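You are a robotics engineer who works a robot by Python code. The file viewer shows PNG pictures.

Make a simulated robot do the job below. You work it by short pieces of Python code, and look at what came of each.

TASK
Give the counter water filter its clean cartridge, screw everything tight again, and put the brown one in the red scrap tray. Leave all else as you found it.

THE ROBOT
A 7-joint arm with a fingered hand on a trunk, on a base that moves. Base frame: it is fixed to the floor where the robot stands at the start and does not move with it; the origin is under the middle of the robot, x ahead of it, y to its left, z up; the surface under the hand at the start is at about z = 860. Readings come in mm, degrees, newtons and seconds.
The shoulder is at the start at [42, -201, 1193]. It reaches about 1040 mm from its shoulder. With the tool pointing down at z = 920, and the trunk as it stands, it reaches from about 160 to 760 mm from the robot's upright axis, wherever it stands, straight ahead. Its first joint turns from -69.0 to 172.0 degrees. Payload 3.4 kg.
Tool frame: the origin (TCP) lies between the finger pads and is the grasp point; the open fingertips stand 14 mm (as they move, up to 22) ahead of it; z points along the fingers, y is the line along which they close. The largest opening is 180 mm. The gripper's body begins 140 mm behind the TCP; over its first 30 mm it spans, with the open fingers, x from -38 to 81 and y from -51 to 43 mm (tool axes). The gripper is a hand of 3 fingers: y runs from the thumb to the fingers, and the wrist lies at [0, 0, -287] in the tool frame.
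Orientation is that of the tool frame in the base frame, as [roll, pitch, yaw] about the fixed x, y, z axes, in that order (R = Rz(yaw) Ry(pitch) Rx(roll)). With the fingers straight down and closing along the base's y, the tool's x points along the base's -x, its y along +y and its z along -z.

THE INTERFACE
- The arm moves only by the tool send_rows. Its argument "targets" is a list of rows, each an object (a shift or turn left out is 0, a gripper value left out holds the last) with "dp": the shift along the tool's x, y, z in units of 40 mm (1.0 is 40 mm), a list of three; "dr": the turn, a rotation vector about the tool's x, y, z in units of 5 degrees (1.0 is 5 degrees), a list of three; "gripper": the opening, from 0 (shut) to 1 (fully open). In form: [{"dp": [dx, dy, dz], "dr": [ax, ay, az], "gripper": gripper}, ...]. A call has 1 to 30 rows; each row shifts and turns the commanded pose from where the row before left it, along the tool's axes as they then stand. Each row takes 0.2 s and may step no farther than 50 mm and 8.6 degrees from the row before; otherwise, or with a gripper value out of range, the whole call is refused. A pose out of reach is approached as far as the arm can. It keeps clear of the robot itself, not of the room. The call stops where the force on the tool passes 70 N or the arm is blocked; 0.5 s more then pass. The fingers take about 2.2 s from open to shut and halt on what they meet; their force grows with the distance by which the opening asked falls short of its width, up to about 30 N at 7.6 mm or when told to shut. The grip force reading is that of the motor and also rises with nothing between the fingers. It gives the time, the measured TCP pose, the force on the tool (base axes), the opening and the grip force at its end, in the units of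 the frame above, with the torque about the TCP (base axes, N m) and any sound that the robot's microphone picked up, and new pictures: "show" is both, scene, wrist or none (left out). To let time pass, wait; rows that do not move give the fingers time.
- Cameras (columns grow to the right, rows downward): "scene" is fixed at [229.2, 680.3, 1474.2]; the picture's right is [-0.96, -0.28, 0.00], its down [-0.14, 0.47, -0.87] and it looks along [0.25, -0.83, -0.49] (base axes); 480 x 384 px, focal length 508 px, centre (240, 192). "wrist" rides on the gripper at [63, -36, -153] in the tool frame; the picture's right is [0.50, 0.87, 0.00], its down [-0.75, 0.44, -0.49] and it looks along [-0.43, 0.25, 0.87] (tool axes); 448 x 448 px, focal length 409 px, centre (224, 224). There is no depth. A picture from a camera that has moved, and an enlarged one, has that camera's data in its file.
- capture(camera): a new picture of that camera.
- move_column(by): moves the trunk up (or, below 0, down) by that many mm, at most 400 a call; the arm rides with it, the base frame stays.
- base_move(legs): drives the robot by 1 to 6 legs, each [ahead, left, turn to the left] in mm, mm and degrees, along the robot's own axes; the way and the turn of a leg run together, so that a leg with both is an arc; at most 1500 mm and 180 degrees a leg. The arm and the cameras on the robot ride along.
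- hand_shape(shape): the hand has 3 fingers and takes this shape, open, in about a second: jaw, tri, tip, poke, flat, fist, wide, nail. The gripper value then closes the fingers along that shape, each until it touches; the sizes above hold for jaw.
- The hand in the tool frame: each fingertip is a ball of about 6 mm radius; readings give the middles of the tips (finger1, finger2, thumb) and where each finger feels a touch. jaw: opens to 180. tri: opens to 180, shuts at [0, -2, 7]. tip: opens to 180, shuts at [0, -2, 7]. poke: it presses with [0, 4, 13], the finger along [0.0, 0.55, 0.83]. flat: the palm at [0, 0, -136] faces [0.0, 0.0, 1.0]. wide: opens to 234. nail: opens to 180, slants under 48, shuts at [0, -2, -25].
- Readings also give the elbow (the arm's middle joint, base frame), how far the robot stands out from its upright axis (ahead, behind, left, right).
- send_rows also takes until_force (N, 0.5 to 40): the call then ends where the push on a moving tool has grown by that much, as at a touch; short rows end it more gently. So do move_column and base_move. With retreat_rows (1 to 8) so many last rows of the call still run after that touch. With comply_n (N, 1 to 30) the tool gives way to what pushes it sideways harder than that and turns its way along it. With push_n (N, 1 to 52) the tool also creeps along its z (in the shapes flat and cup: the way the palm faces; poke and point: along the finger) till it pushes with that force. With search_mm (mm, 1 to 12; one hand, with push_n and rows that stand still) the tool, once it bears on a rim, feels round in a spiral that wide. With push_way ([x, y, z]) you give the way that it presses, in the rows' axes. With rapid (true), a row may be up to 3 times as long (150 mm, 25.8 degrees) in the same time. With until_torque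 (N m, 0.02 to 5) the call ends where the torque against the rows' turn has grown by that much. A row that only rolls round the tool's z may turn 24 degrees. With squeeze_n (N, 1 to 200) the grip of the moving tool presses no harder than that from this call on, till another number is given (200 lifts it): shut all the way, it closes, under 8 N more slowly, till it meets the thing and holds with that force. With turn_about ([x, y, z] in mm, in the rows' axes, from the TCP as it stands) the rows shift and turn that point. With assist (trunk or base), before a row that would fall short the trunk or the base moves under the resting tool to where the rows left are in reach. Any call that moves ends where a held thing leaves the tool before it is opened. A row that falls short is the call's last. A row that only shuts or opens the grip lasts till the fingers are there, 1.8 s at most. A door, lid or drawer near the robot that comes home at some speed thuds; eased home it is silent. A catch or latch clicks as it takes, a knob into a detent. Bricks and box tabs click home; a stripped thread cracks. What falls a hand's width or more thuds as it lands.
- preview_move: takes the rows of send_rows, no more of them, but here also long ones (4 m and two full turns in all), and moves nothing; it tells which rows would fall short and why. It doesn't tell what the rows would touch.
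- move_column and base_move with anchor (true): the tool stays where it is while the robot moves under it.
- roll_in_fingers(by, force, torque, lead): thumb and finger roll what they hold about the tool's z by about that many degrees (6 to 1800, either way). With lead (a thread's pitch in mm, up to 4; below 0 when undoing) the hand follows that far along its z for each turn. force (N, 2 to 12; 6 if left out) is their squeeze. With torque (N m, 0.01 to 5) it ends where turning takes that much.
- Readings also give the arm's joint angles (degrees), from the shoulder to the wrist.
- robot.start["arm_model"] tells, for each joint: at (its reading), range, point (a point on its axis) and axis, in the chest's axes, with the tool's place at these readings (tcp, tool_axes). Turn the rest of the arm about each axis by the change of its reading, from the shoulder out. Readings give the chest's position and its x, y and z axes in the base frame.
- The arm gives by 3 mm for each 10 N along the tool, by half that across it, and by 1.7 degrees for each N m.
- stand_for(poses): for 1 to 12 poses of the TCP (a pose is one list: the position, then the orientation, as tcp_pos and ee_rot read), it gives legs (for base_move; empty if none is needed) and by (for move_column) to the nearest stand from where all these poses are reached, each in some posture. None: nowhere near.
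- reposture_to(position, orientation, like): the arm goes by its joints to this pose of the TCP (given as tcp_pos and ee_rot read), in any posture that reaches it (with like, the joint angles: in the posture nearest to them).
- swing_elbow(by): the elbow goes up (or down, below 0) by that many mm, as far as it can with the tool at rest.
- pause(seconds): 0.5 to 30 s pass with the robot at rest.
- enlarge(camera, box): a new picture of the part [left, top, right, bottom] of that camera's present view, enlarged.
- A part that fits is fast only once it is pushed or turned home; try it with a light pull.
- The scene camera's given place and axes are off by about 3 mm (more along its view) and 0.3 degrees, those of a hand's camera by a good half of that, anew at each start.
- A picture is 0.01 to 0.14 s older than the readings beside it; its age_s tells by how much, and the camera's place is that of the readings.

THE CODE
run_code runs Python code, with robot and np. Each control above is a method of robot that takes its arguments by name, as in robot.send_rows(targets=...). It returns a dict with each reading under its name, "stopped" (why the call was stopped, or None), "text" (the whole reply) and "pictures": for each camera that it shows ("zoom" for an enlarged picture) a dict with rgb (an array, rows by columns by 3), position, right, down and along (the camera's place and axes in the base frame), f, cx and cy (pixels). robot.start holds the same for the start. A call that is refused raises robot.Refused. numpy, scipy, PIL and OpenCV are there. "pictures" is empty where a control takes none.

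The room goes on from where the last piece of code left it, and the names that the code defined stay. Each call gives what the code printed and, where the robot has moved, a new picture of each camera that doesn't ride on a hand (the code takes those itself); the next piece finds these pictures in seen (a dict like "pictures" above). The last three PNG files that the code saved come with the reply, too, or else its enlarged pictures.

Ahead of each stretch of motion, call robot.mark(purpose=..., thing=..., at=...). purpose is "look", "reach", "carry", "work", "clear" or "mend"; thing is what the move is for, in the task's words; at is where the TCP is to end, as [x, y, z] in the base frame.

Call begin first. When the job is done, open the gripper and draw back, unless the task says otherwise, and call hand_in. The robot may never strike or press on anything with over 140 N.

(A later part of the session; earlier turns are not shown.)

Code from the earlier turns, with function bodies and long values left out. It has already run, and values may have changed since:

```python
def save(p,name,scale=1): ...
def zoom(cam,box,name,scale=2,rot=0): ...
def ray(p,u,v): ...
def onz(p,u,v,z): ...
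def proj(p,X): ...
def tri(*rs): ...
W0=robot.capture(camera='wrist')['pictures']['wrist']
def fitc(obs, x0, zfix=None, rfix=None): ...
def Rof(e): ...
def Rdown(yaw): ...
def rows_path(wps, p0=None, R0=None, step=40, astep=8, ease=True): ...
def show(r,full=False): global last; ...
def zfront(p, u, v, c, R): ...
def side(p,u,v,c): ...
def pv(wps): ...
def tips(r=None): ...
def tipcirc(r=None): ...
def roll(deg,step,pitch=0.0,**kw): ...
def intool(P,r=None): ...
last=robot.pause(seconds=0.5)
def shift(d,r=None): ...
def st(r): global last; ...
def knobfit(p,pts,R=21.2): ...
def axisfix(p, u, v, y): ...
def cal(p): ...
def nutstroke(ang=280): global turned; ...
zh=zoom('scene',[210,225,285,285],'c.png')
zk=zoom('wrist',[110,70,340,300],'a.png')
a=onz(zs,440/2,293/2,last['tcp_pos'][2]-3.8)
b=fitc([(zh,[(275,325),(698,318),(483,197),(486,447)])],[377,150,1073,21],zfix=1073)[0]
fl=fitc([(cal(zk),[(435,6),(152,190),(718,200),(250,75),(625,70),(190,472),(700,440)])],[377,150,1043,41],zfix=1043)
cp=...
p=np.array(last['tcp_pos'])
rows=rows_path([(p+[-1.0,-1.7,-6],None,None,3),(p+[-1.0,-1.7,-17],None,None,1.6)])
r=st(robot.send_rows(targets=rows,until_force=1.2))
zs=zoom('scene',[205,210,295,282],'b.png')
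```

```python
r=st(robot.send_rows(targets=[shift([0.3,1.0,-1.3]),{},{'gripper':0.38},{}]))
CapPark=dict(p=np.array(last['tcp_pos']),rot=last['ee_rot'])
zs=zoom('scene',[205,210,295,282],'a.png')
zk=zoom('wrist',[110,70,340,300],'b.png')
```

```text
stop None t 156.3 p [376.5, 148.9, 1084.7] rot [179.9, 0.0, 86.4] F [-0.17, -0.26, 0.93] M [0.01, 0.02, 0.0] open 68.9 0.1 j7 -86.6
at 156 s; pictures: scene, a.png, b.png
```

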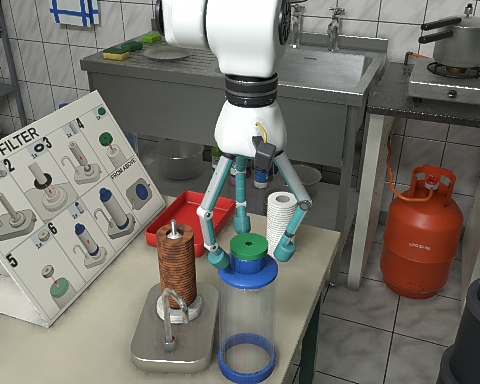

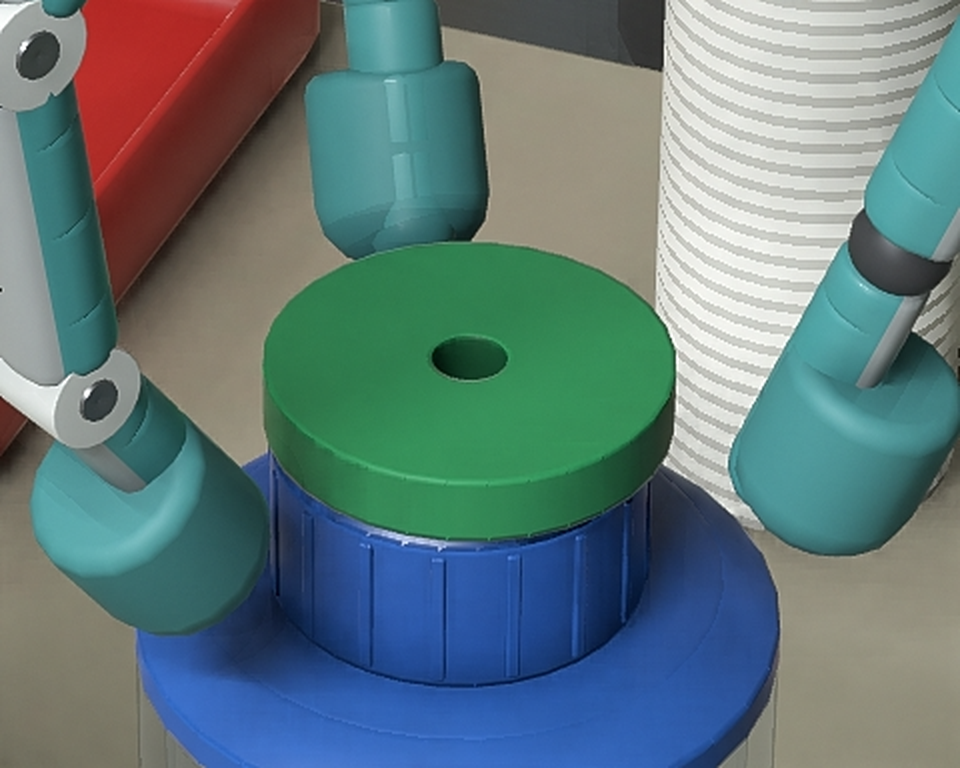

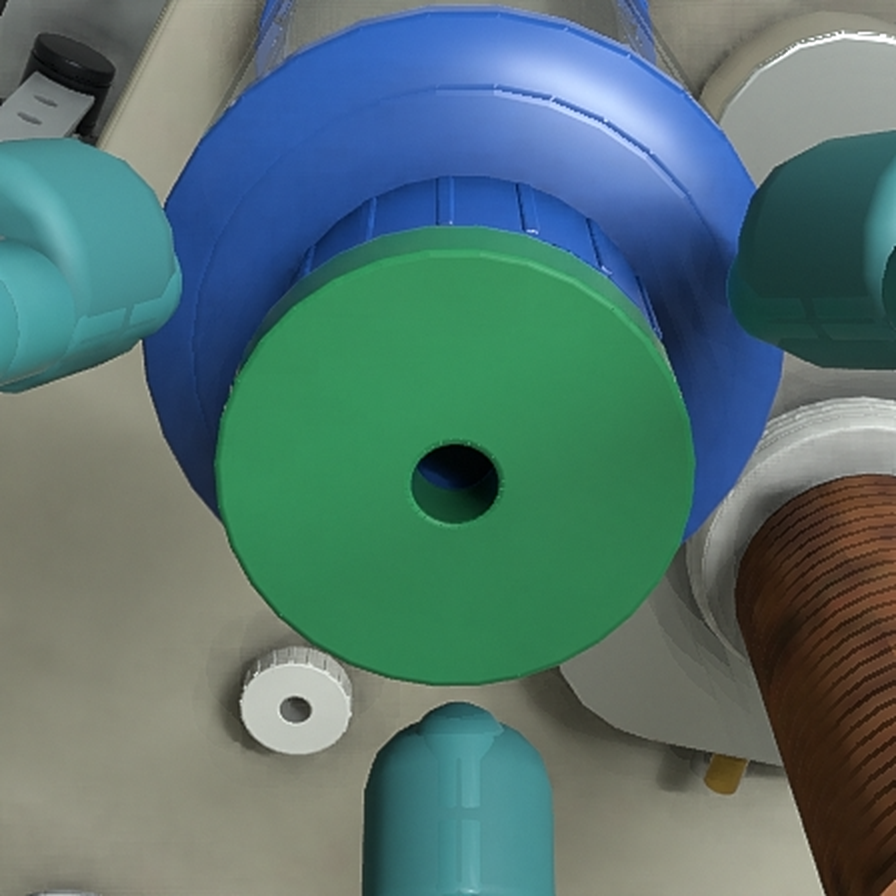

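```python
robot.mark(purpose='clear',thing='green cap',at=[378,149,1112])
p=np.array(last['tcp_pos'])
r=st(robot.send_rows(targets=rows_path([(p+[0,0,28],None,0.42,14)])))
robot.mark(purpose='reach',thing='brown cartridge',at=[509.5,96,1025])
rows=rows_path([((450,120,1112),None,0.45,30),((503,99,1090),None,0.45,28),((509.5,96,1062),None,0.45,16)])
r=st(robot.send_rows(targets=rows+[{},{},{}])); print(r['chest position'])
zk=zoom('wrist',[130,90,320,280],'a.png')
zs=zoom('scene',[135,270,225,342],'b.png')
```

```text
stop None t 157.4 p [375.8, 149.0, 1111.9] rot [179.9, 0.0, 86.4] F [-0.5, 0.4, 0.1] M [0.04, 0.0, -0.01] open 75.4 0.0 j7 -86.4
stop None t 159.6 p [509.7, 94.1, 1062.3] rot [179.9, 0.0, 86.4] F [-0.26, 0.16, -0.38] M [-0.03, -0.04, 0.02] open 81.1 0.0 j7 -108.8
[4.1, -2.0, 1410.5]
at 160 s; pictures: scene, a.png, b.png
```

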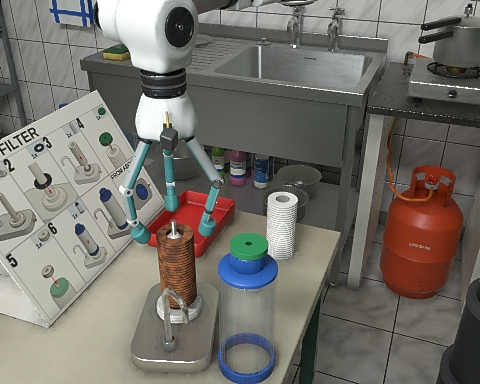

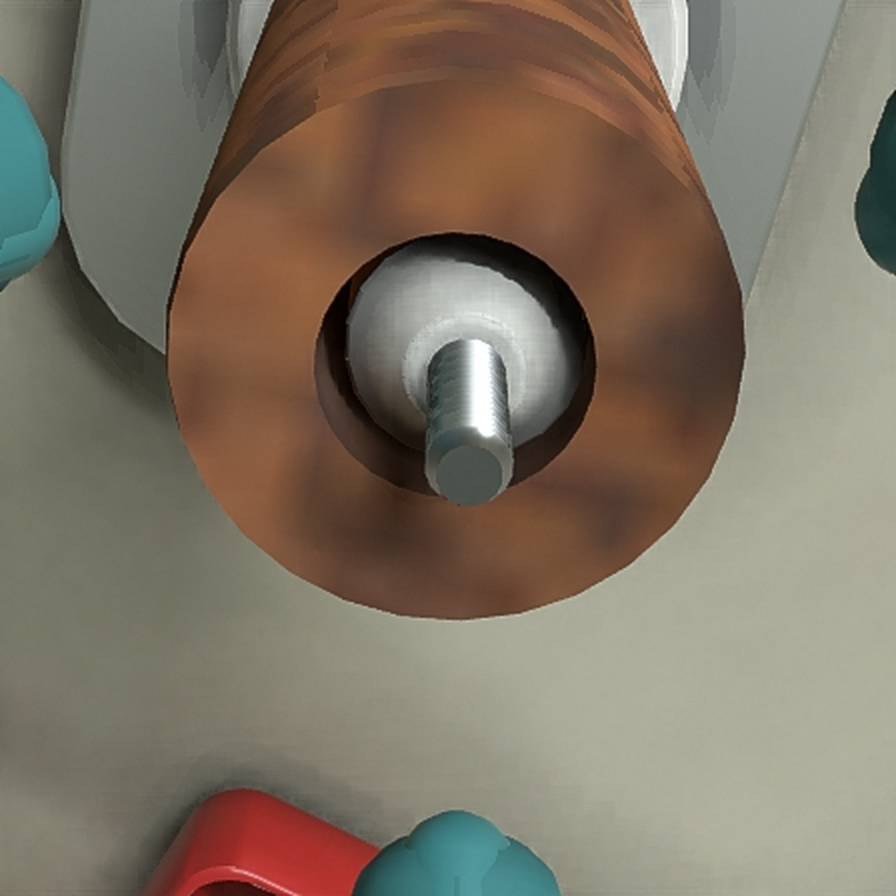

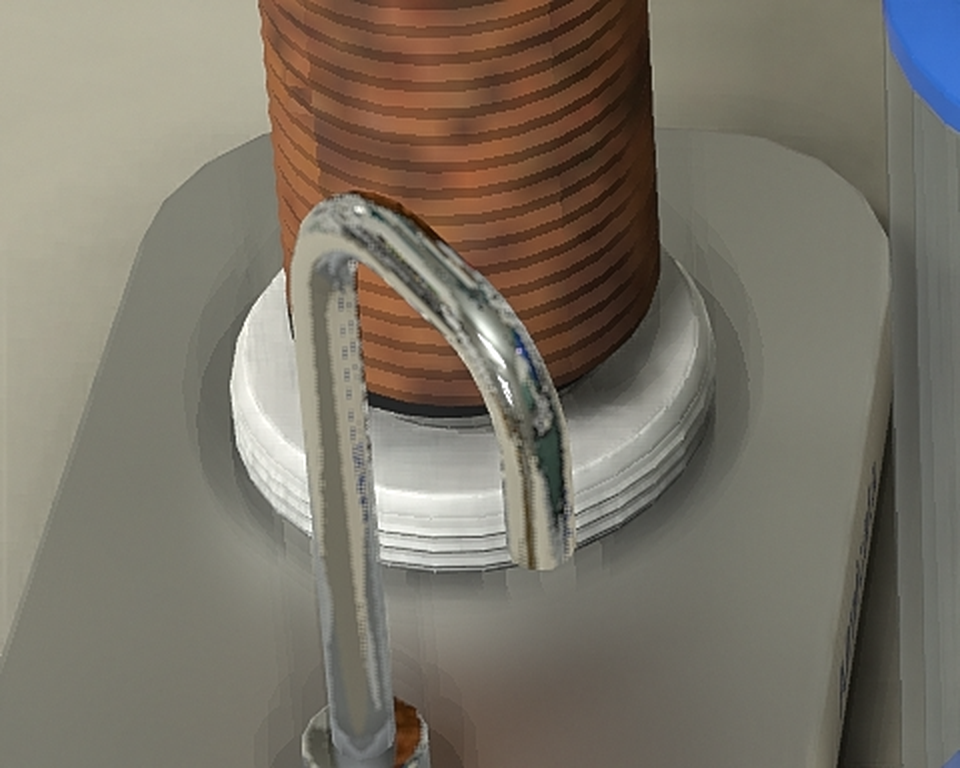

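```python
f=fitc([(cal(zk),[(167,350),(745,350),(456,80),(456,619),(250,158),(660,155),(252,545),(660,545)])],[510,96,1038,28],zfix=1038.6); print(f)
print('hole',fitc([(cal(zk),[(315,365),(596,365),(456,233),(355,272),(556,272)])],[510,96,1038,14],zfix=1038.6)[0])
Stud=onz(cal(zk),469/2,475/2,1061); print('stud',Stud)
print('post',fitc([(cal(zk),[(347,350),(590,350),(380,415),(555,420)])],[510,96,1030,12],zfix=1030)[0])
A=0.5*(f[0][:2]+Stud[:2])
rows=rows_path([((*A,1025),None,0.43,13)])
r=st(robot.send_rows(targets=rows+[{'gripper':0.0},{},{}],squeeze_n=15)); print(tipcirc(),r.get('touch'))
zk=zoom('wrist',[130,130,320,320],'a.png')
```

```text
(array([ 508.4,   95.5, 1022.2,   28.2]), array([-0. , -0.1, -0.2, -0.3,  0.1,  0.1,  0.2,  0.2]))
hole [  508.3    95.5 -2443.8    13.7]
stud [ 509.7   95.1 1061. ]
post [ 509.8   95.9 1029.5   12.4]
stop None t 162.5 p [510.5, 95.6, 1024.2] rot [179.9, 0.0, 86.4] F [-0.15, 0.07, -0.03] M [0.0, -0.02, -0.06] open 53.0 14.6 j7 -109.2
(array([511.9,  94.8]), 31.4, array([1017.5, 1017.4, 1018. ])) [[24.2, 14.8, 6.7], [-24.8, 14.0, 7.0], [0.0, -27.7, 5.6]]
at 163 s; pictures: scene, a.png
```

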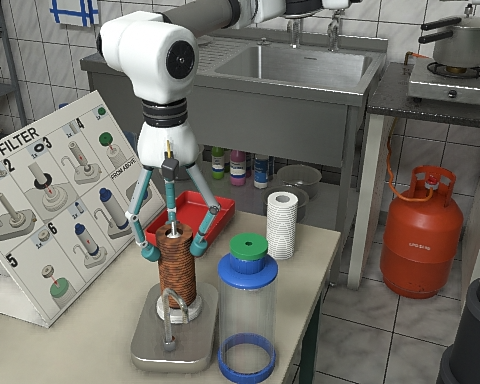

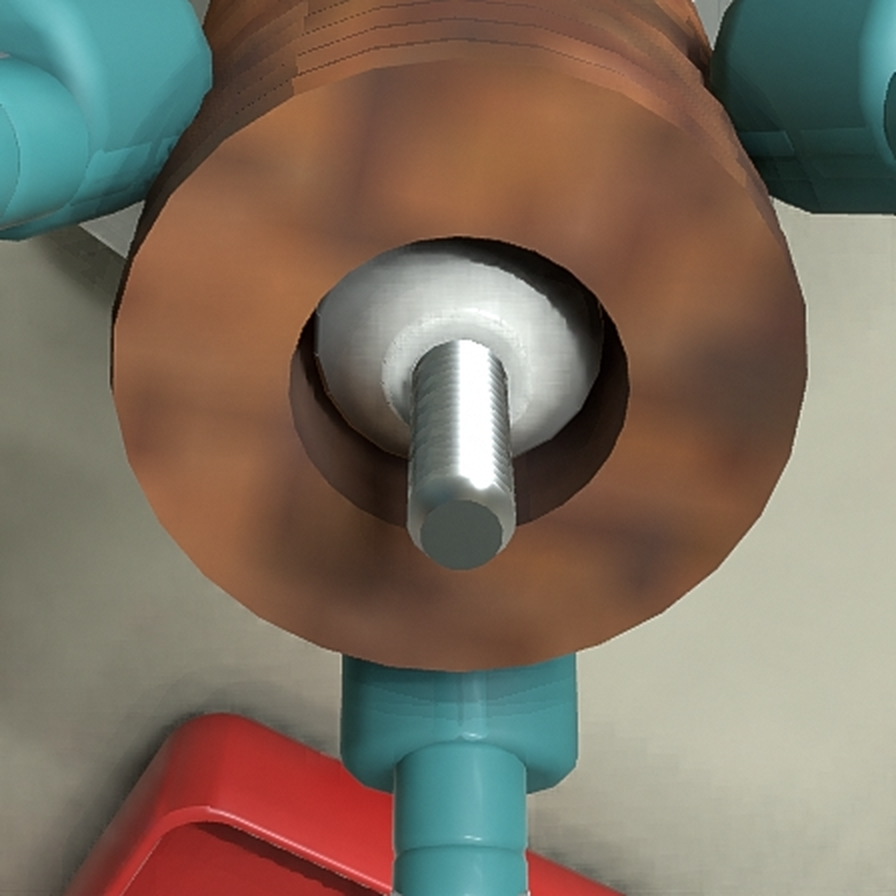

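```python
robot.mark(purpose='carry',thing='brown cartridge',at=[585,-170,975])
p=np.array(last['tcp_pos']); CartHold=dict(p=p.copy(),rot=last['ee_rot'],tips=tipcirc()); zcart=zk
rows=rows_path([(p+[0,0,45],None,None,5)])
r=st(robot.send_rows(targets=rows,until_force=6)); print(tipcirc(),r['chest position'])
zs=zoom('scene',[135,265,225,337],'b.png')
```

```text
stop None t 164.8 p [509.7, 96.8, 1070.2] rot [179.8, 0.1, 86.4] F [0.0, -0.8, -1.0] M [-0.01, -0.03, -0.03] open 53.0 15.1 j7 -108.3
(array([511.1,  96. ]), 31.4, array([1063.5, 1063.5, 1064. ])) [4.4, -2.1, 1410.4]
at 165 s; pictures: scene, b.png
```

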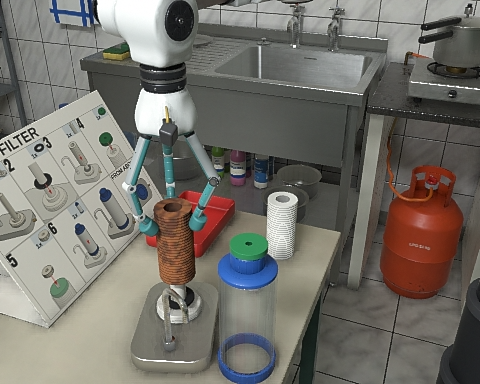

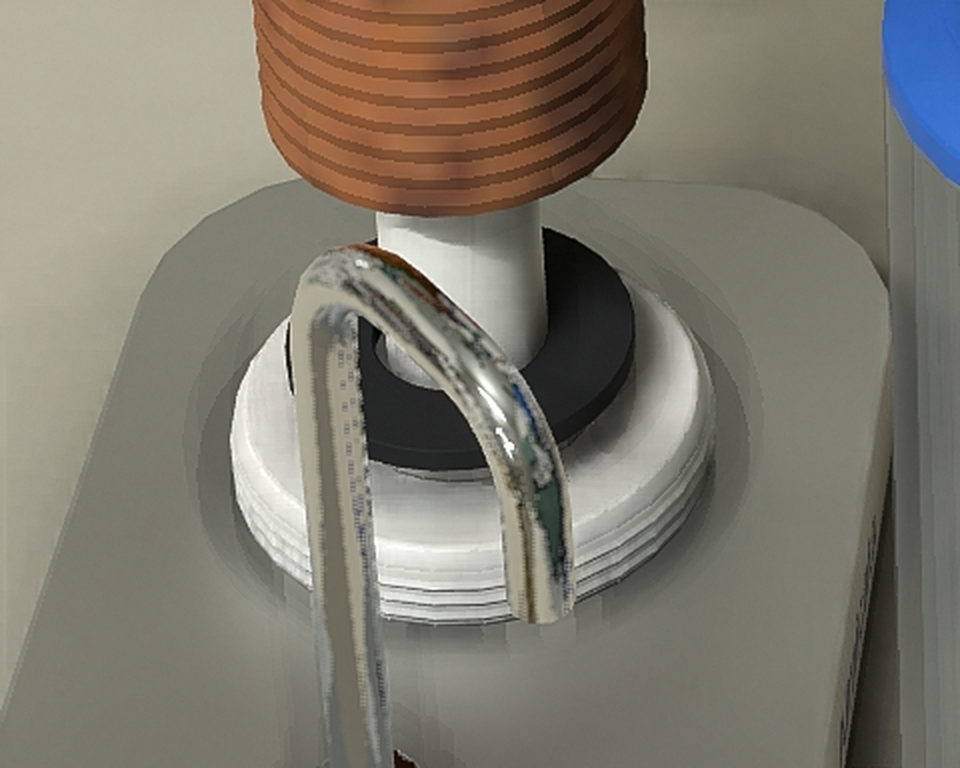

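```python
p=np.array(last['tcp_pos'])
rows=rows_path([(p+[0,0,100],None,None,14),(p+[0,0,122],None,None,12)])
r=st(robot.send_rows(targets=rows)); print(r['chest position'])
zs=zoom('scene',[130,170,240,330],'a.png')
```

```text
stop None t 167.5 p [509.8, 97.9, 1191.8] rot [179.9, 0.0, 86.4] F [-0.9, 0.2, -0.8] M [0.03, -0.01, 0.04] open 53.4 14.8 j7 -108.6
[4.4, -2.0, 1410.4]
at 167 s; pictures: scene, a.png
```

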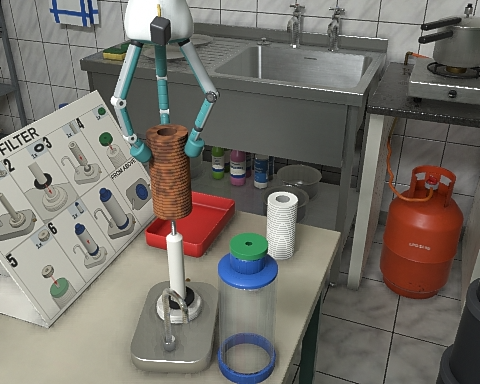

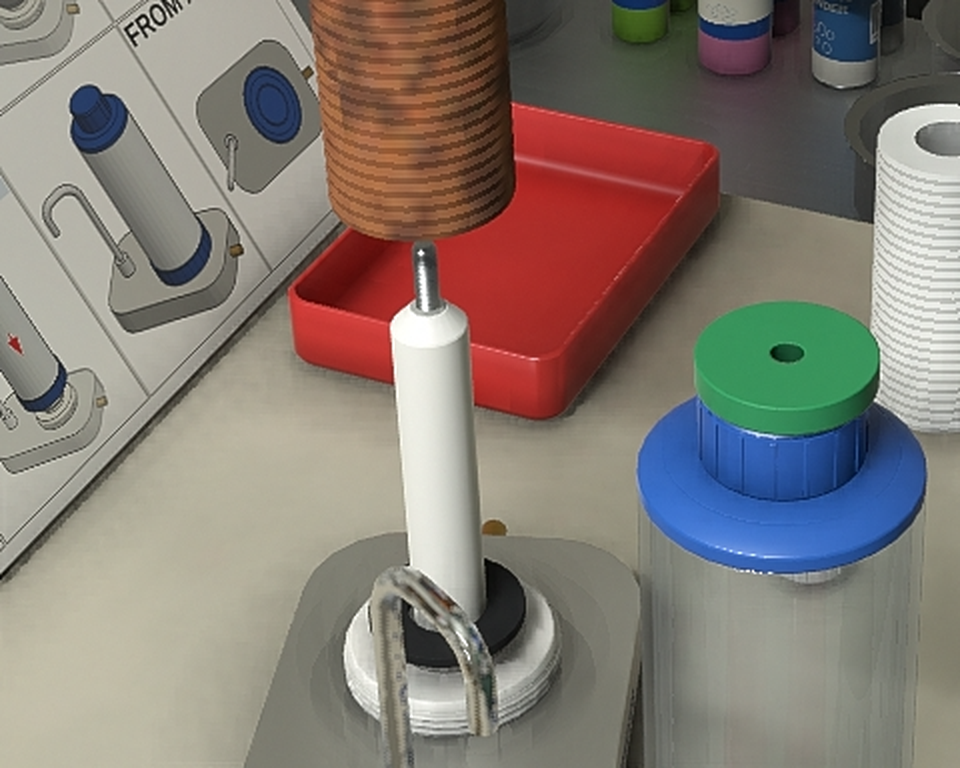

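```python
print(tri(ray(zs,548/2,355/2),ray(W0,384/2,315/2)), tri(ray(zs,712/2,147/2),ray(W0,105/2,138/2)), tri(ray(zs,293/2,290/2),ray(W0,285/2,468/2)))
rows=rows_path([((522,45,1194),None,None,28),((555,-80,1150),None,None,36),((578,-155,1060),None,None,36),((580,-168,1005),None,None,28),((580,-168,987),None,None,10)])
print(len(rows),robot.preview_move(targets=rows)['text'])
r=st(robot.send_rows(targets=rows+[{}])); print(r['chest position'],r['joint angles'])
r=st(robot.send_rows(targets=[shift([0,0,-3])]*8,until_force=2.5))
zs=zoom('scene',[130,130,260,260],'a.png')
rr=robot.capture(camera='wrist'); save(rr['pictures']['wrist'],'b.png',2)
```

```text
(array([535.1, -77.4, 893.7]), [1.78, 1.78]) (array([ 519.1, -249.2,  897.8]), [0.73, 0.73]) (array([654. , -85.1, 898.7]), [0.14, 0.14])
15 every row is in reach
fingertips at the last pose, as now bent (base frame): [[596.0, -144.0, 981.0], [593.0, -198.0, 981.0], [548.0, -168.0, 982.0]]
stop None t 171.1 p [578.9, -169.5, 987.5] rot [179.9, 0.1, 86.4] F [-0.1, -0.7, -1.5] M [0.02, 0.01, 0.0] open 53.1 15.4 j7 -135.6
[4.2, -6.0, 1407.9] [78.6, 38.9, -91.4, 79.0, -97.5, 79.9, -135.6]
stop stopped in row 8: the force on the tool changed by as much as was asked; the commanded pose now lies on the row's line, as far along as the tool got t 173.1 p [578.1, -169.9, 974.3] rot [179.9, 0.0, 86.4] F [0.4, 0.9, -0.5] M [0.03, 0.0, 0.0] open 53.1 15.1 j7 -136.1
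  > stopped in row 8: the force on the tool changed by as much as was asked; the commanded pose now lies on the row's line, as far along as the tool got
at 173 s; pictures: scene, a.png, b.png
```

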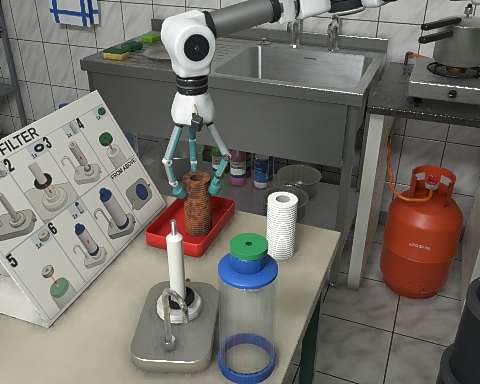

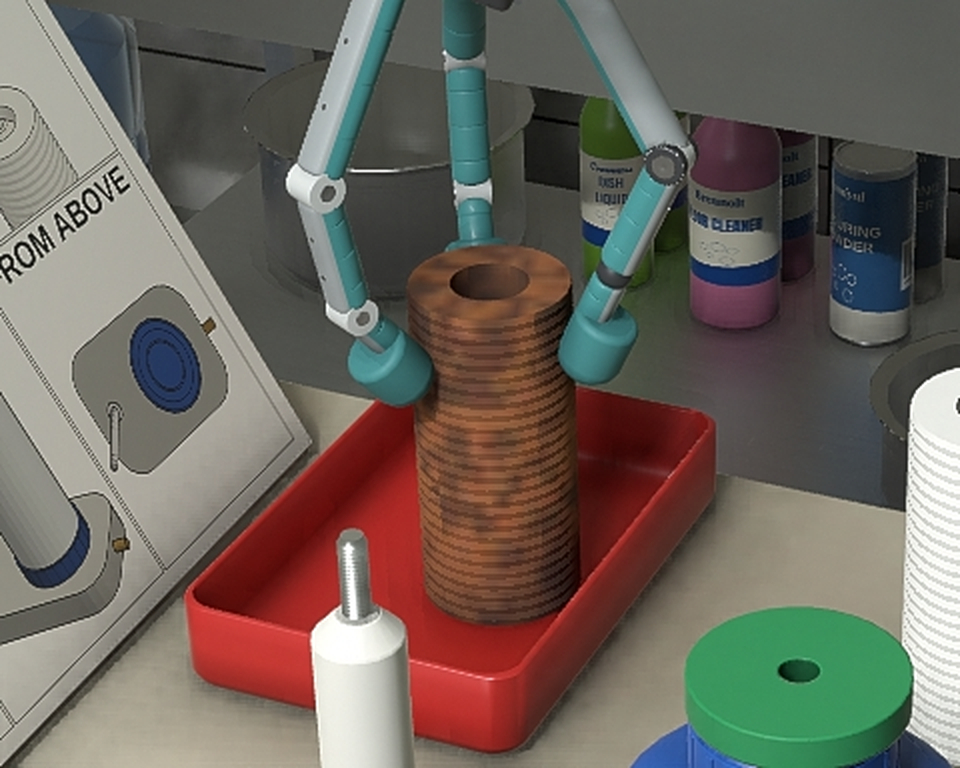

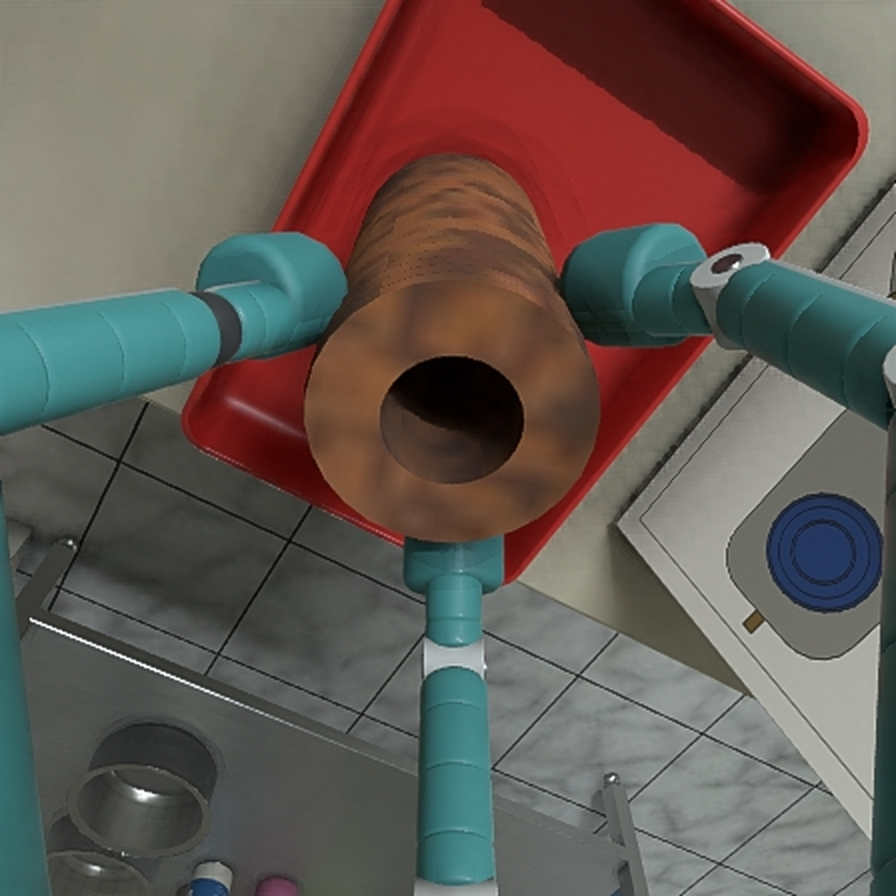

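```python
robot.mark(purpose='clear',thing='brown cartridge',at=[578,-170,1020])
p=np.array(last['tcp_pos'])
r=st(robot.send_rows(targets=[shift([0,0,-0.6]),{'gripper':0.45}]+rows_path([(p+[0,0,46],None,0.45,16)],p0=p+[0,0,-0.6])))
robot.mark(purpose='reach',thing='clean cartridge',at=[391,-143,970])
rows=rows_path([((500,-160,1030),None,0.45,30),((420,-147,1026),None,0.45,30),((391,-143,1008),None,0.45,18)])
r=st(robot.send_rows(targets=rows+[{},{},{}])); print(r['chest position'])
zk=zoom('wrist',[130,90,320,280],'a.png')
zs=zoom('scene',[150,150,320,286],'b.png')
```

```text
stop None t 175.7 p [577.8, -172.2, 1020.8] rot [179.9, 0.0, 86.4] F [-0.5, -0.5, -0.1] M [0.01, -0.01, -0.02] open 80.8 0.0 j7 -135.3
stop None t 178.2 p [391.9, -140.4, 1005.8] rot [179.9, 0.0, 86.4] F [-0.18, -0.37, -0.19] M [0.01, 0.02, 0.02] open 80.8 0.0 j7 -108.6
[3.7, -6.7, 1398.4]
at 178 s; pictures: scene, a.png, b.png
```

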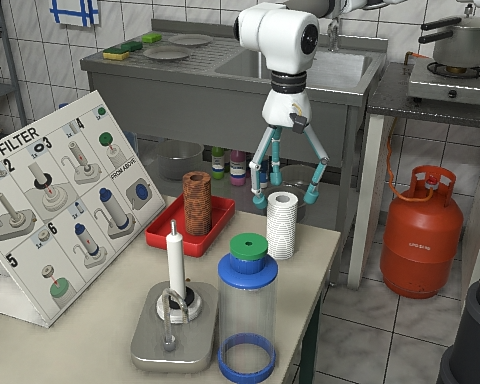

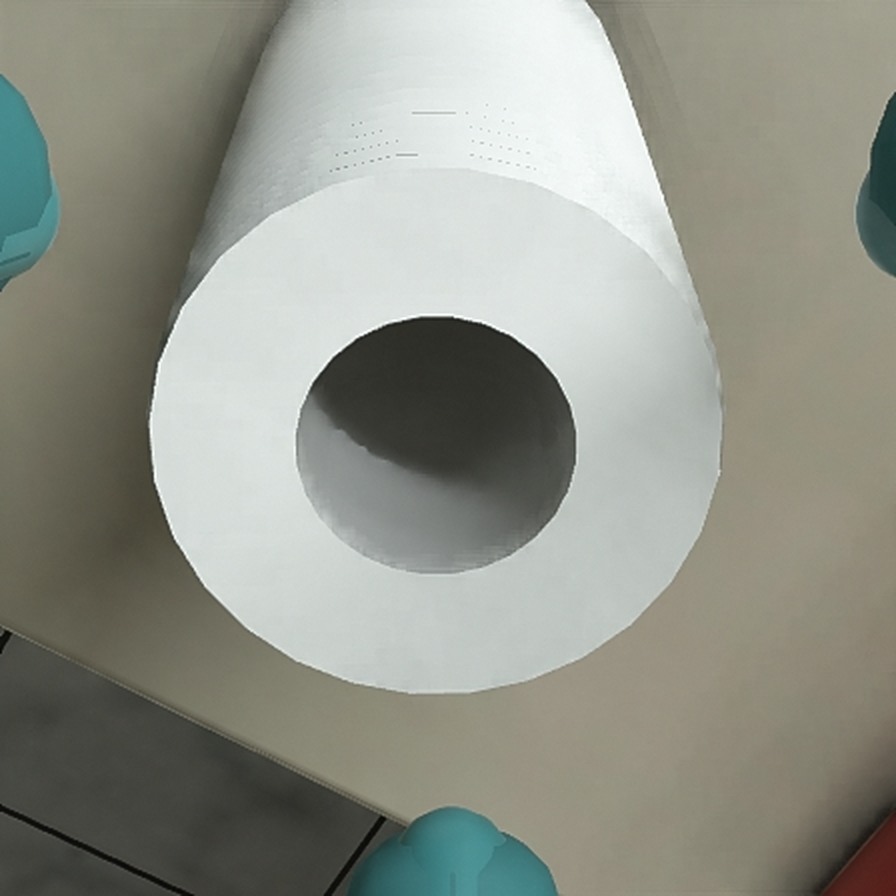

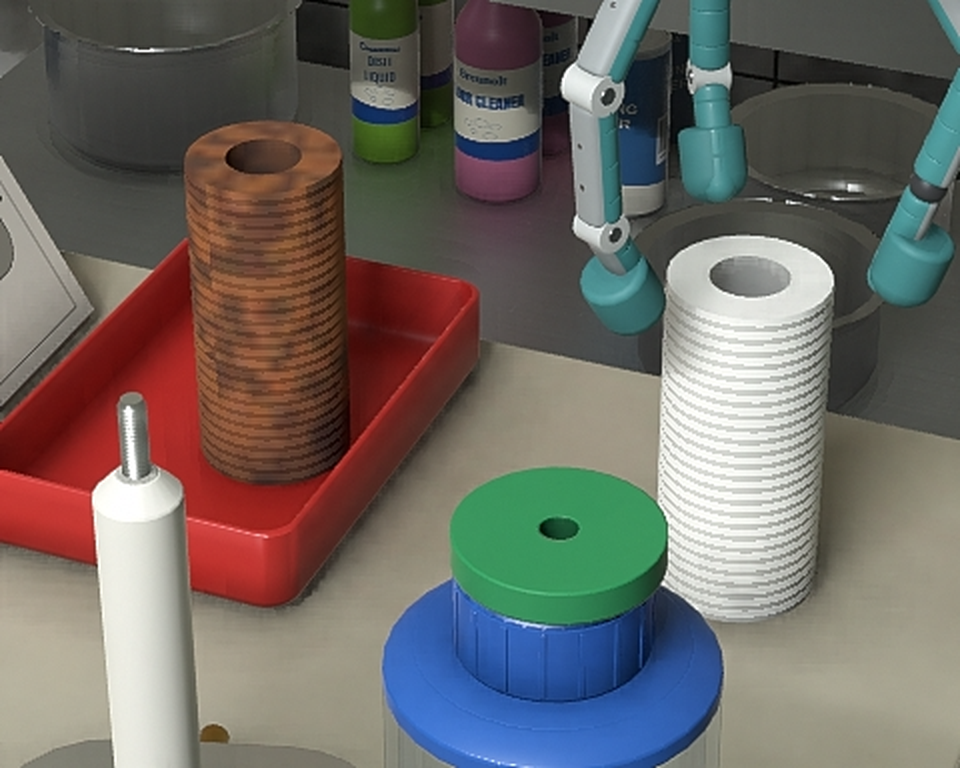

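```python
pts=[(150,430),(722,430),(436,168),(436,694),(235,240),(638,240),(235,618),(638,618)]
f=fitc([(cal(zk),pts)],[390,-143,984,28],rfix=28.2); print(f[0])
f=fitc([(cal(zk),pts)],[390,-143,984,28],zfix=984); print(f[0])
A=f[0][:2]
rows=rows_path([((*A,992),None,0.43,14),((*A,970.5),None,0.42,11)])
r=st(robot.send_rows(targets=rows+[{},{}])); print(tipcirc())
zk=zoom('wrist',[130,130,320,320],'a.png')
```

```text
[ 390.4 -146.4  983.2   28. ]
[ 390.3 -146.   984.    28.1]
stop None t 179.6 p [390.1, -146.9, 969.6] rot [179.9, 0.1, 86.4] F [0.29, -0.12, -0.69] M [-0.02, -0.01, -0.01] open 75.3 0.0 j7 -109.4
(array([ 390.5, -146.8]), 43.96, array([962.7, 963.1, 961.9]))
at 180 s; pictures: scene, a.png
```

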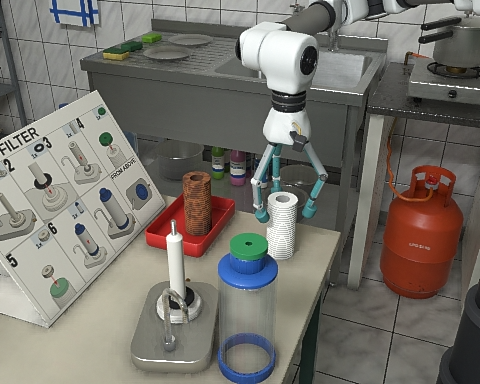

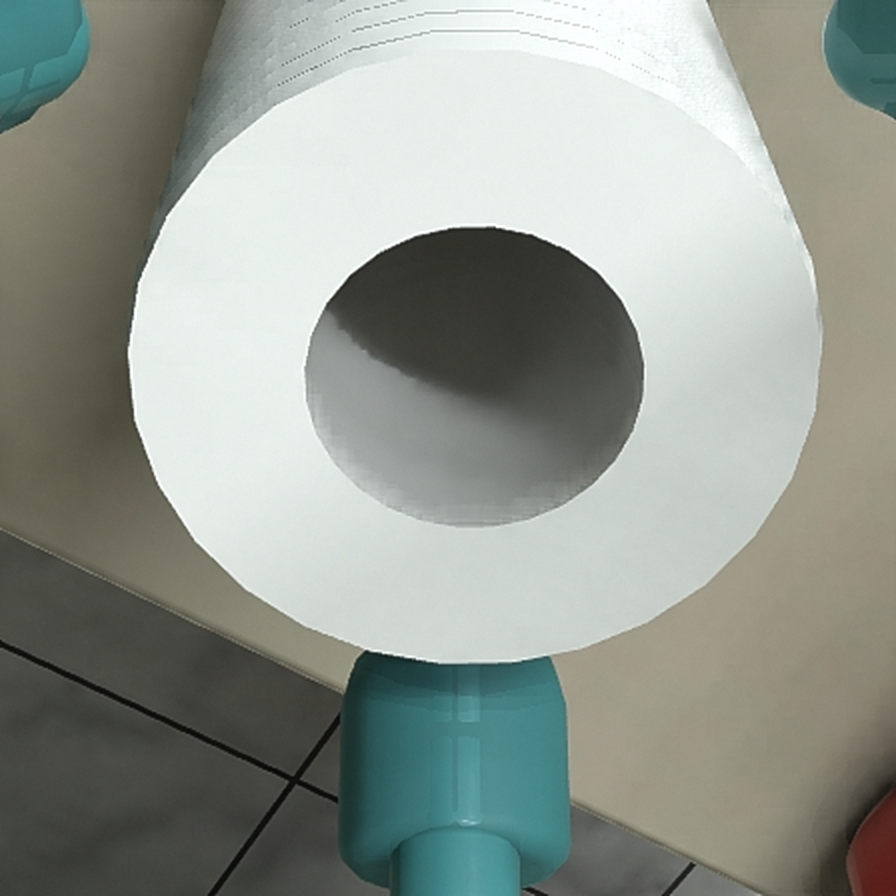

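```python
r=st(robot.send_rows(targets=[shift([0.5,0.6,0]),{'gripper':0.0},{}],squeeze_n=15)); print(tipcirc(),r.get('touch'))
zk0=zoom('wrist',[130,130,320,320],'a.png')
assert 48<r['opening']<58
robot.mark(purpose='carry',thing='clean cartridge',at=[510,96,1024])
p=np.array(last['tcp_pos'])
rows=rows_path([(p+[0,0,25],None,None,13),((415,-105,1100),None,None,32),((465,0,1185),None,None,36),((500,75,1192),None,None,28),((510,96.3,1183),None,None,12)])
print(len(rows),robot.preview_move(targets=rows)['text'])
r=st(robot.send_rows(targets=rows+[{},{},{},{}])); print(r['chest position'],tipcirc())
zk=zoom('wrist',[130,130,320,320],'b.png')
zs=zoom('scene',[125,170,225,260],'c.png')
```

```text
stop None t 181.4 p [392.3, -146.0, 969.7] rot [179.9, 0.0, 86.4] F [-0.18, -0.27, -0.21] M [0.0, -0.06, 0.0] open 51.5 15.0 j7 -109.5
(array([ 395.2, -146.5]), 31.55, array([962.7, 962.9, 963.5])) [[25.7, 14.2, 6.8], [-24.5, 15.1, 7.8], [-0.1, -25.1, 5.9]]
17 every row is in reach
fingertips at the last pose, as now bent (base frame): [[529.0, 124.0, 1176.0], [525.0, 68.0, 1176.0], [481.0, 99.0, 1177.0]]
stop None t 185.7 p [509.2, 96.4, 1181.0] rot [179.9, 0.1, 86.4] F [-0.06, 0.07, -0.65] M [0.0, 0.03, 0.01] open 51.0 15.5 j7 -108.9
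[6.3, -2.5, 1375.0] (array([511.7,  96.7]), 31.04, array([1174. , 1173.9, 1174.8]))
at 186 s; pictures: scene, a.png, b.png, c.png
```

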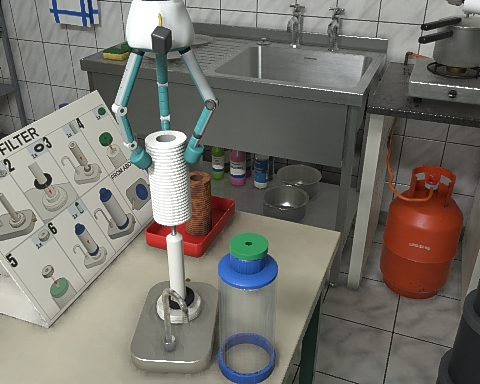

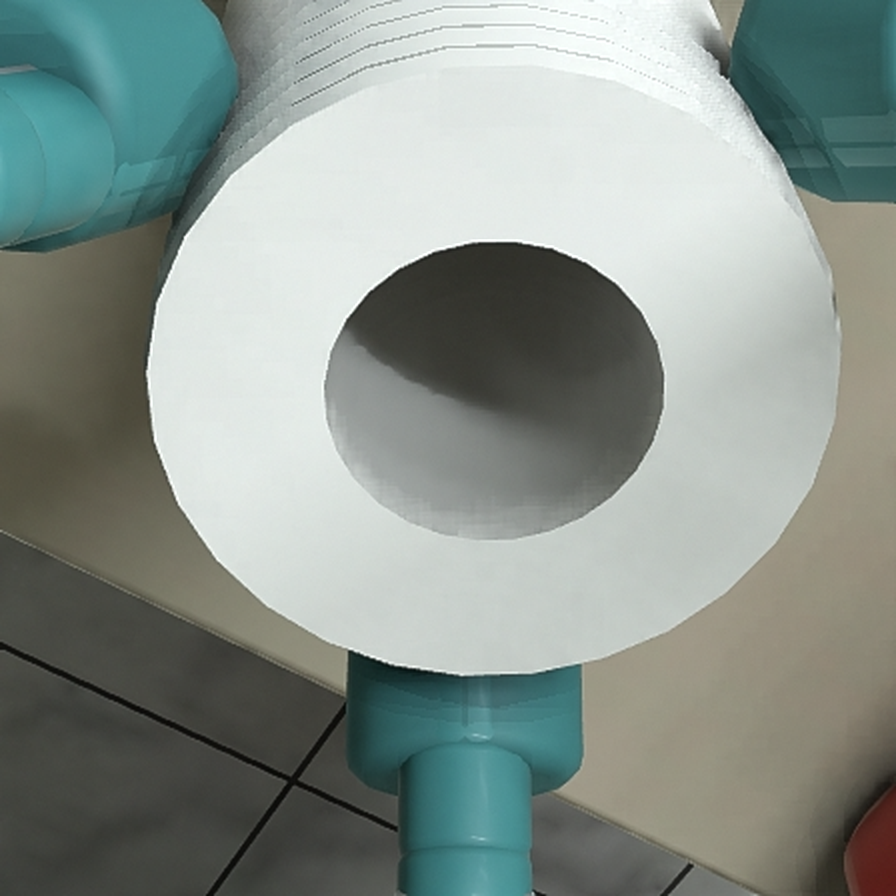

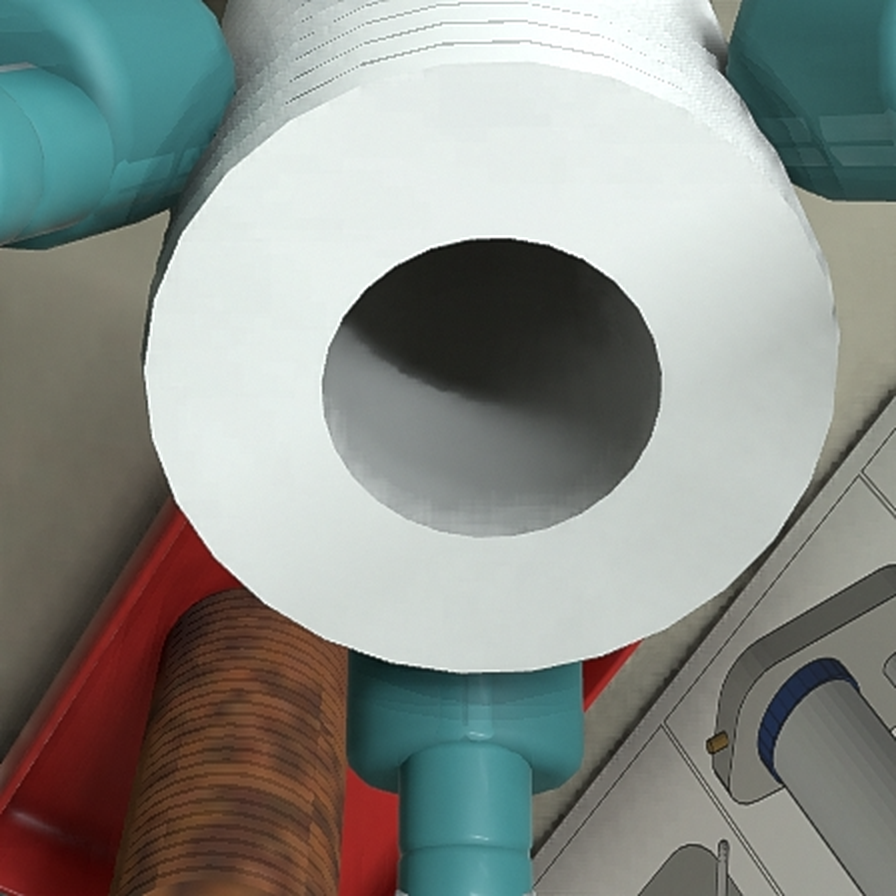

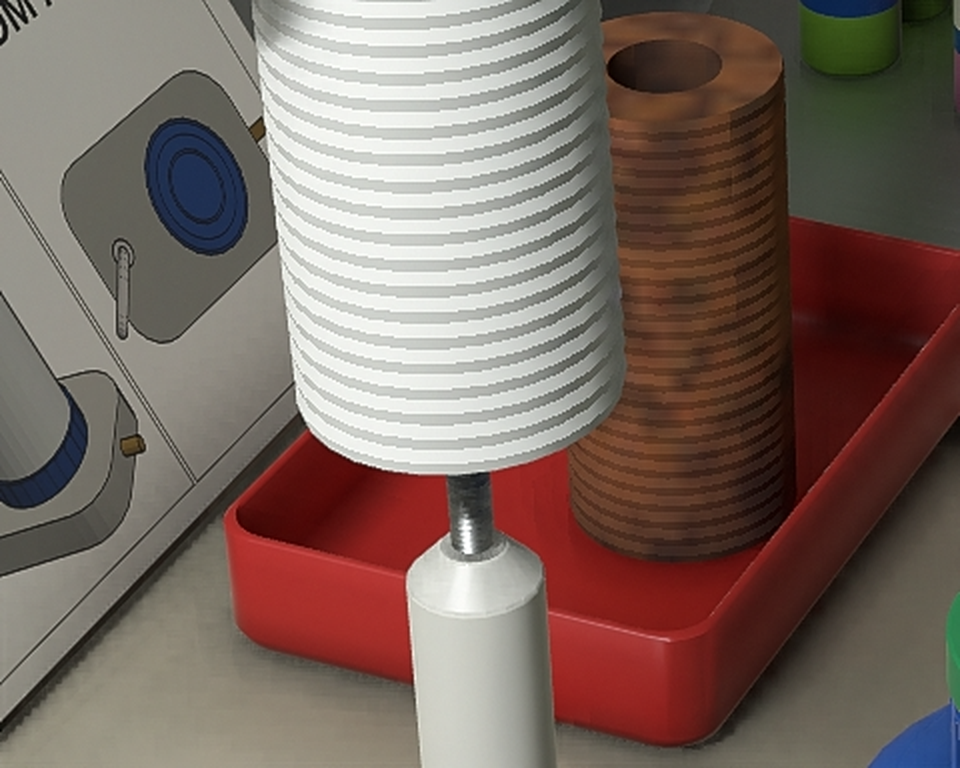

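```python
zb=last['tcp_pos'][2]-109.7
b=fitc([(zs,[(297,400),(623,372),(450,474),(350,455),(570,440),(400,470),(510,465)])],[507,95,1071,28],zfix=zb); print('bottom (scene)',b)
print('bottom sides',side(zs,297,395,b[0][:2]),side(zs,624,370,b[0][:2]))
print('post (scene)',fitc([(zs,[(407,583),(544,575),(478,616),(440,610),(515,607)])],[507,95,1030,12],zfix=1029)[0], side(zs,407,590,(507,95)),side(zs,546,585,(507,95)))
t=fitc([(cal(zk),[(146,375),(838,340),(492,62),(492,672),(250,150),(735,150),(250,590),(735,583)])],[510,96,1195,28],zfix=last['tcp_pos'][2]+14.3); print('top (wrist)',t)
zt=zoom('scene',[130,115,205,175],'a.png')
```

```text
bottom (scene) (array([ 506.5,   95.8, 1071. ,   28.1]), array([ 0. ,  0.2,  0.5, -0.3, -0.6,  0.1,  0.1]))
bottom sides (array([ 531.3,  108.9, 1072.4]), np.float64(28.014789781963206)) (array([ 480.2,   84.8, 1072.1]), np.float64(28.489579895490465))
post (scene) [ 507.2   93.6 1030.    12.2] (array([ 517.8,  100.4, 1028.5]), np.float64(12.097373760807772)) (array([ 495.5,   89.8, 1026.9]), np.float64(12.582308651435962))
top (wrist) (array([ 511.7,   95.5, 2498.1,   27.9]), array([-0. ,  0.1, -0. , -0.2,  0.1, -0.1,  0.1,  0.1]))
at 186 s; pictures: a.png
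```

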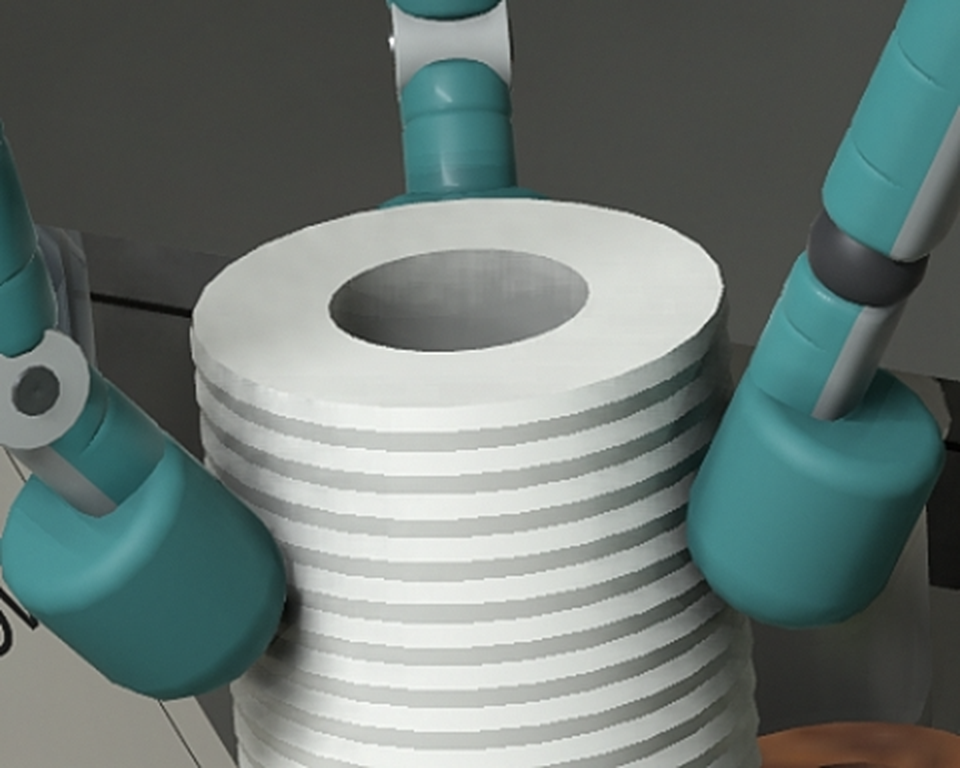

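```python
p=np.array(last['tcp_pos'])
rows=rows_path([(p+[-0.3,0,-65],None,None,5)])
r=st(robot.send_rows(targets=rows,until_force=4)); print(r['chest position'],tipcirc())
if not r['stopped']:
    p=np.array(last['tcp_pos'])
    rows=rows_path([([508.3,96.2,1034],None,None,5),([508.3,96.2,1019],None,None,3)])
    r=st(robot.send_rows(targets=rows,until_force=4)); print(r['chest position'],tipcirc())
zk=zoom('wrist',[130,130,320,320],'a.png')
zs=zoom('scene',[135,265,225,337],'b.png')
```

```text
stop None t 189.0 p [511.2, 95.3, 1118.0] rot [179.9, 0.0, 86.4] F [0.3, 0.1, -0.6] M [0.0, 0.02, 0.03] open 51.0 14.8 j7 -108.4
[6.4, -2.6, 1375.0] (array([513.6,  95.6]), 31.1, array([1111. , 1110.5, 1110.6]))
stop stopped in row 22: the force on the tool changed by as much as was asked; the commanded pose now lies on the row's line, as far along as the tool got t 194.2 p [507.1, 95.3, 1023.4] rot [179.8, 0.0, 86.4] F [1.6, -0.1, 0.4] M [-0.01, -0.04, 0.01] open 51.1 14.8 j7 -108.2
  > stopped in row 22: the force on the tool changed by as much as was asked; the commanded pose now lies on the row's line, as far along as the tool got
[6.1, -2.8, 1375.0] (array([509.6,  95.6]), 31.1, array([1016.5, 1016. , 1016. ]))
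at 194 s; pictures: scene, a.png, b.png
```

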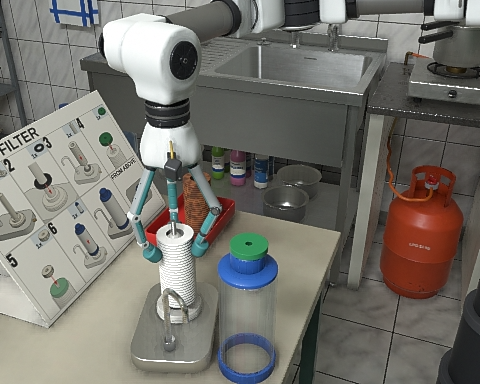

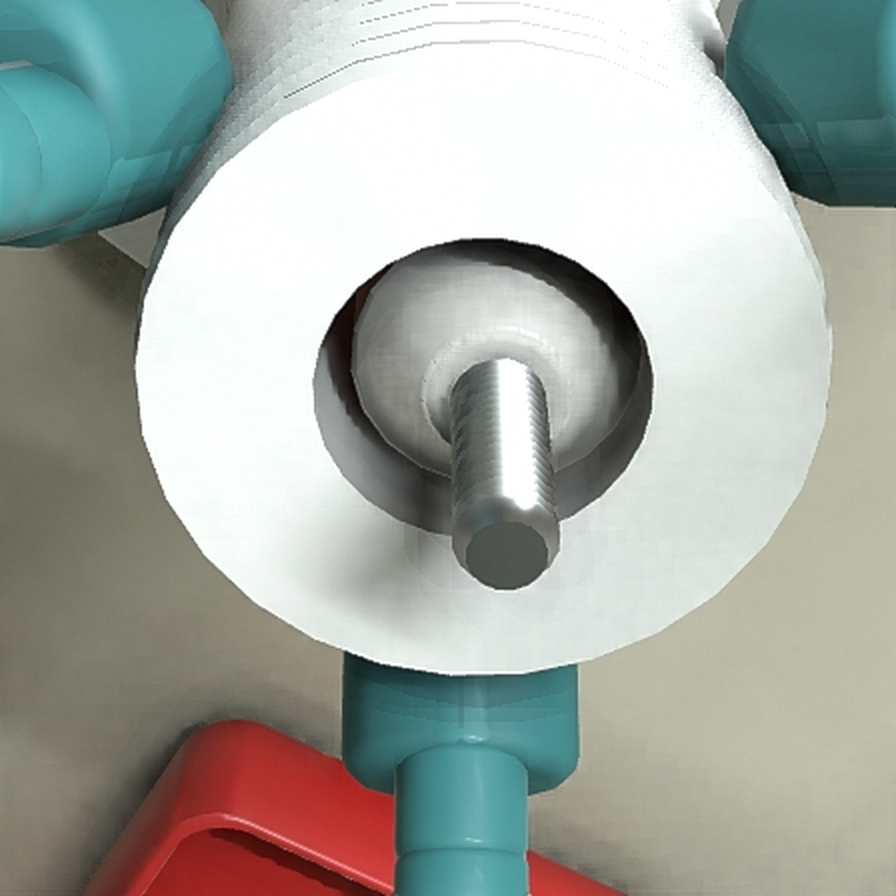

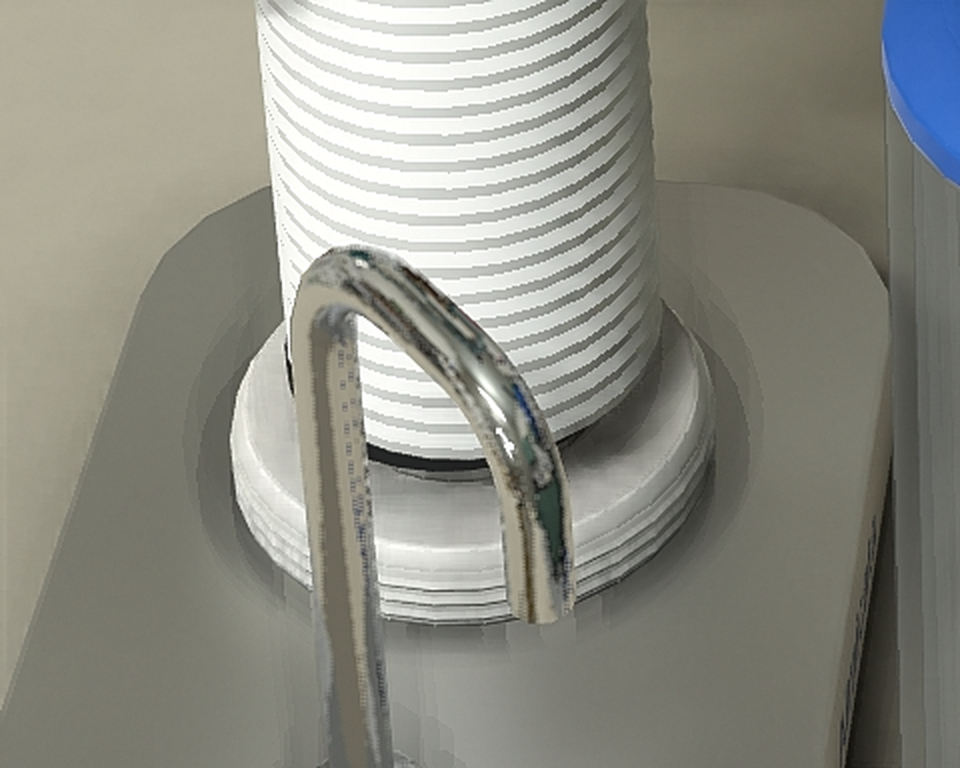

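```python
robot.mark(purpose='clear',thing='clean cartridge',at=[509,96,1085])
p=np.array(last['tcp_pos'])
r=st(robot.send_rows(targets=[shift([1.2,0,0]),{'gripper':0.44}]+rows_path([(p+[1.2,0,30],None,0.44,15),(p+[1.2,0,66],None,0.42,20)],p0=p+[1.2,0,0])))
robot.mark(purpose='reach',thing='green cap',at=[376,149,1085])
rows=rows_path([((460,116,1114),None,0.40,30),((395,141,1116),None,0.39,25),((376.3,148.7,1106),None,0.39,12)])
r=st(robot.send_rows(targets=rows+[{},{},{},{}])); print(r['chest position'])
zk=zoom('wrist',[140,100,310,270],'a.png')
zs=zoom('scene',[140,195,215,255],'b.png')
```

```text
stop None t 197.0 p [509.5, 99.0, 1088.7] rot [179.9, 0.0, 86.4] F [0.3, -0.5, 0.9] M [0.0, -0.03, -0.01] open 76.2 0.2 j7 -108.3
stop None t 199.2 p [374.5, 148.6, 1107.1] rot [179.9, 0.0, 86.4] F [-0.12, -0.09, 0.24] M [-0.04, -0.03, -0.01] open 70.2 0.0 j7 -86.1
[5.3, -1.6, 1374.8]
at 199 s; pictures: scene, a.png, b.png
```

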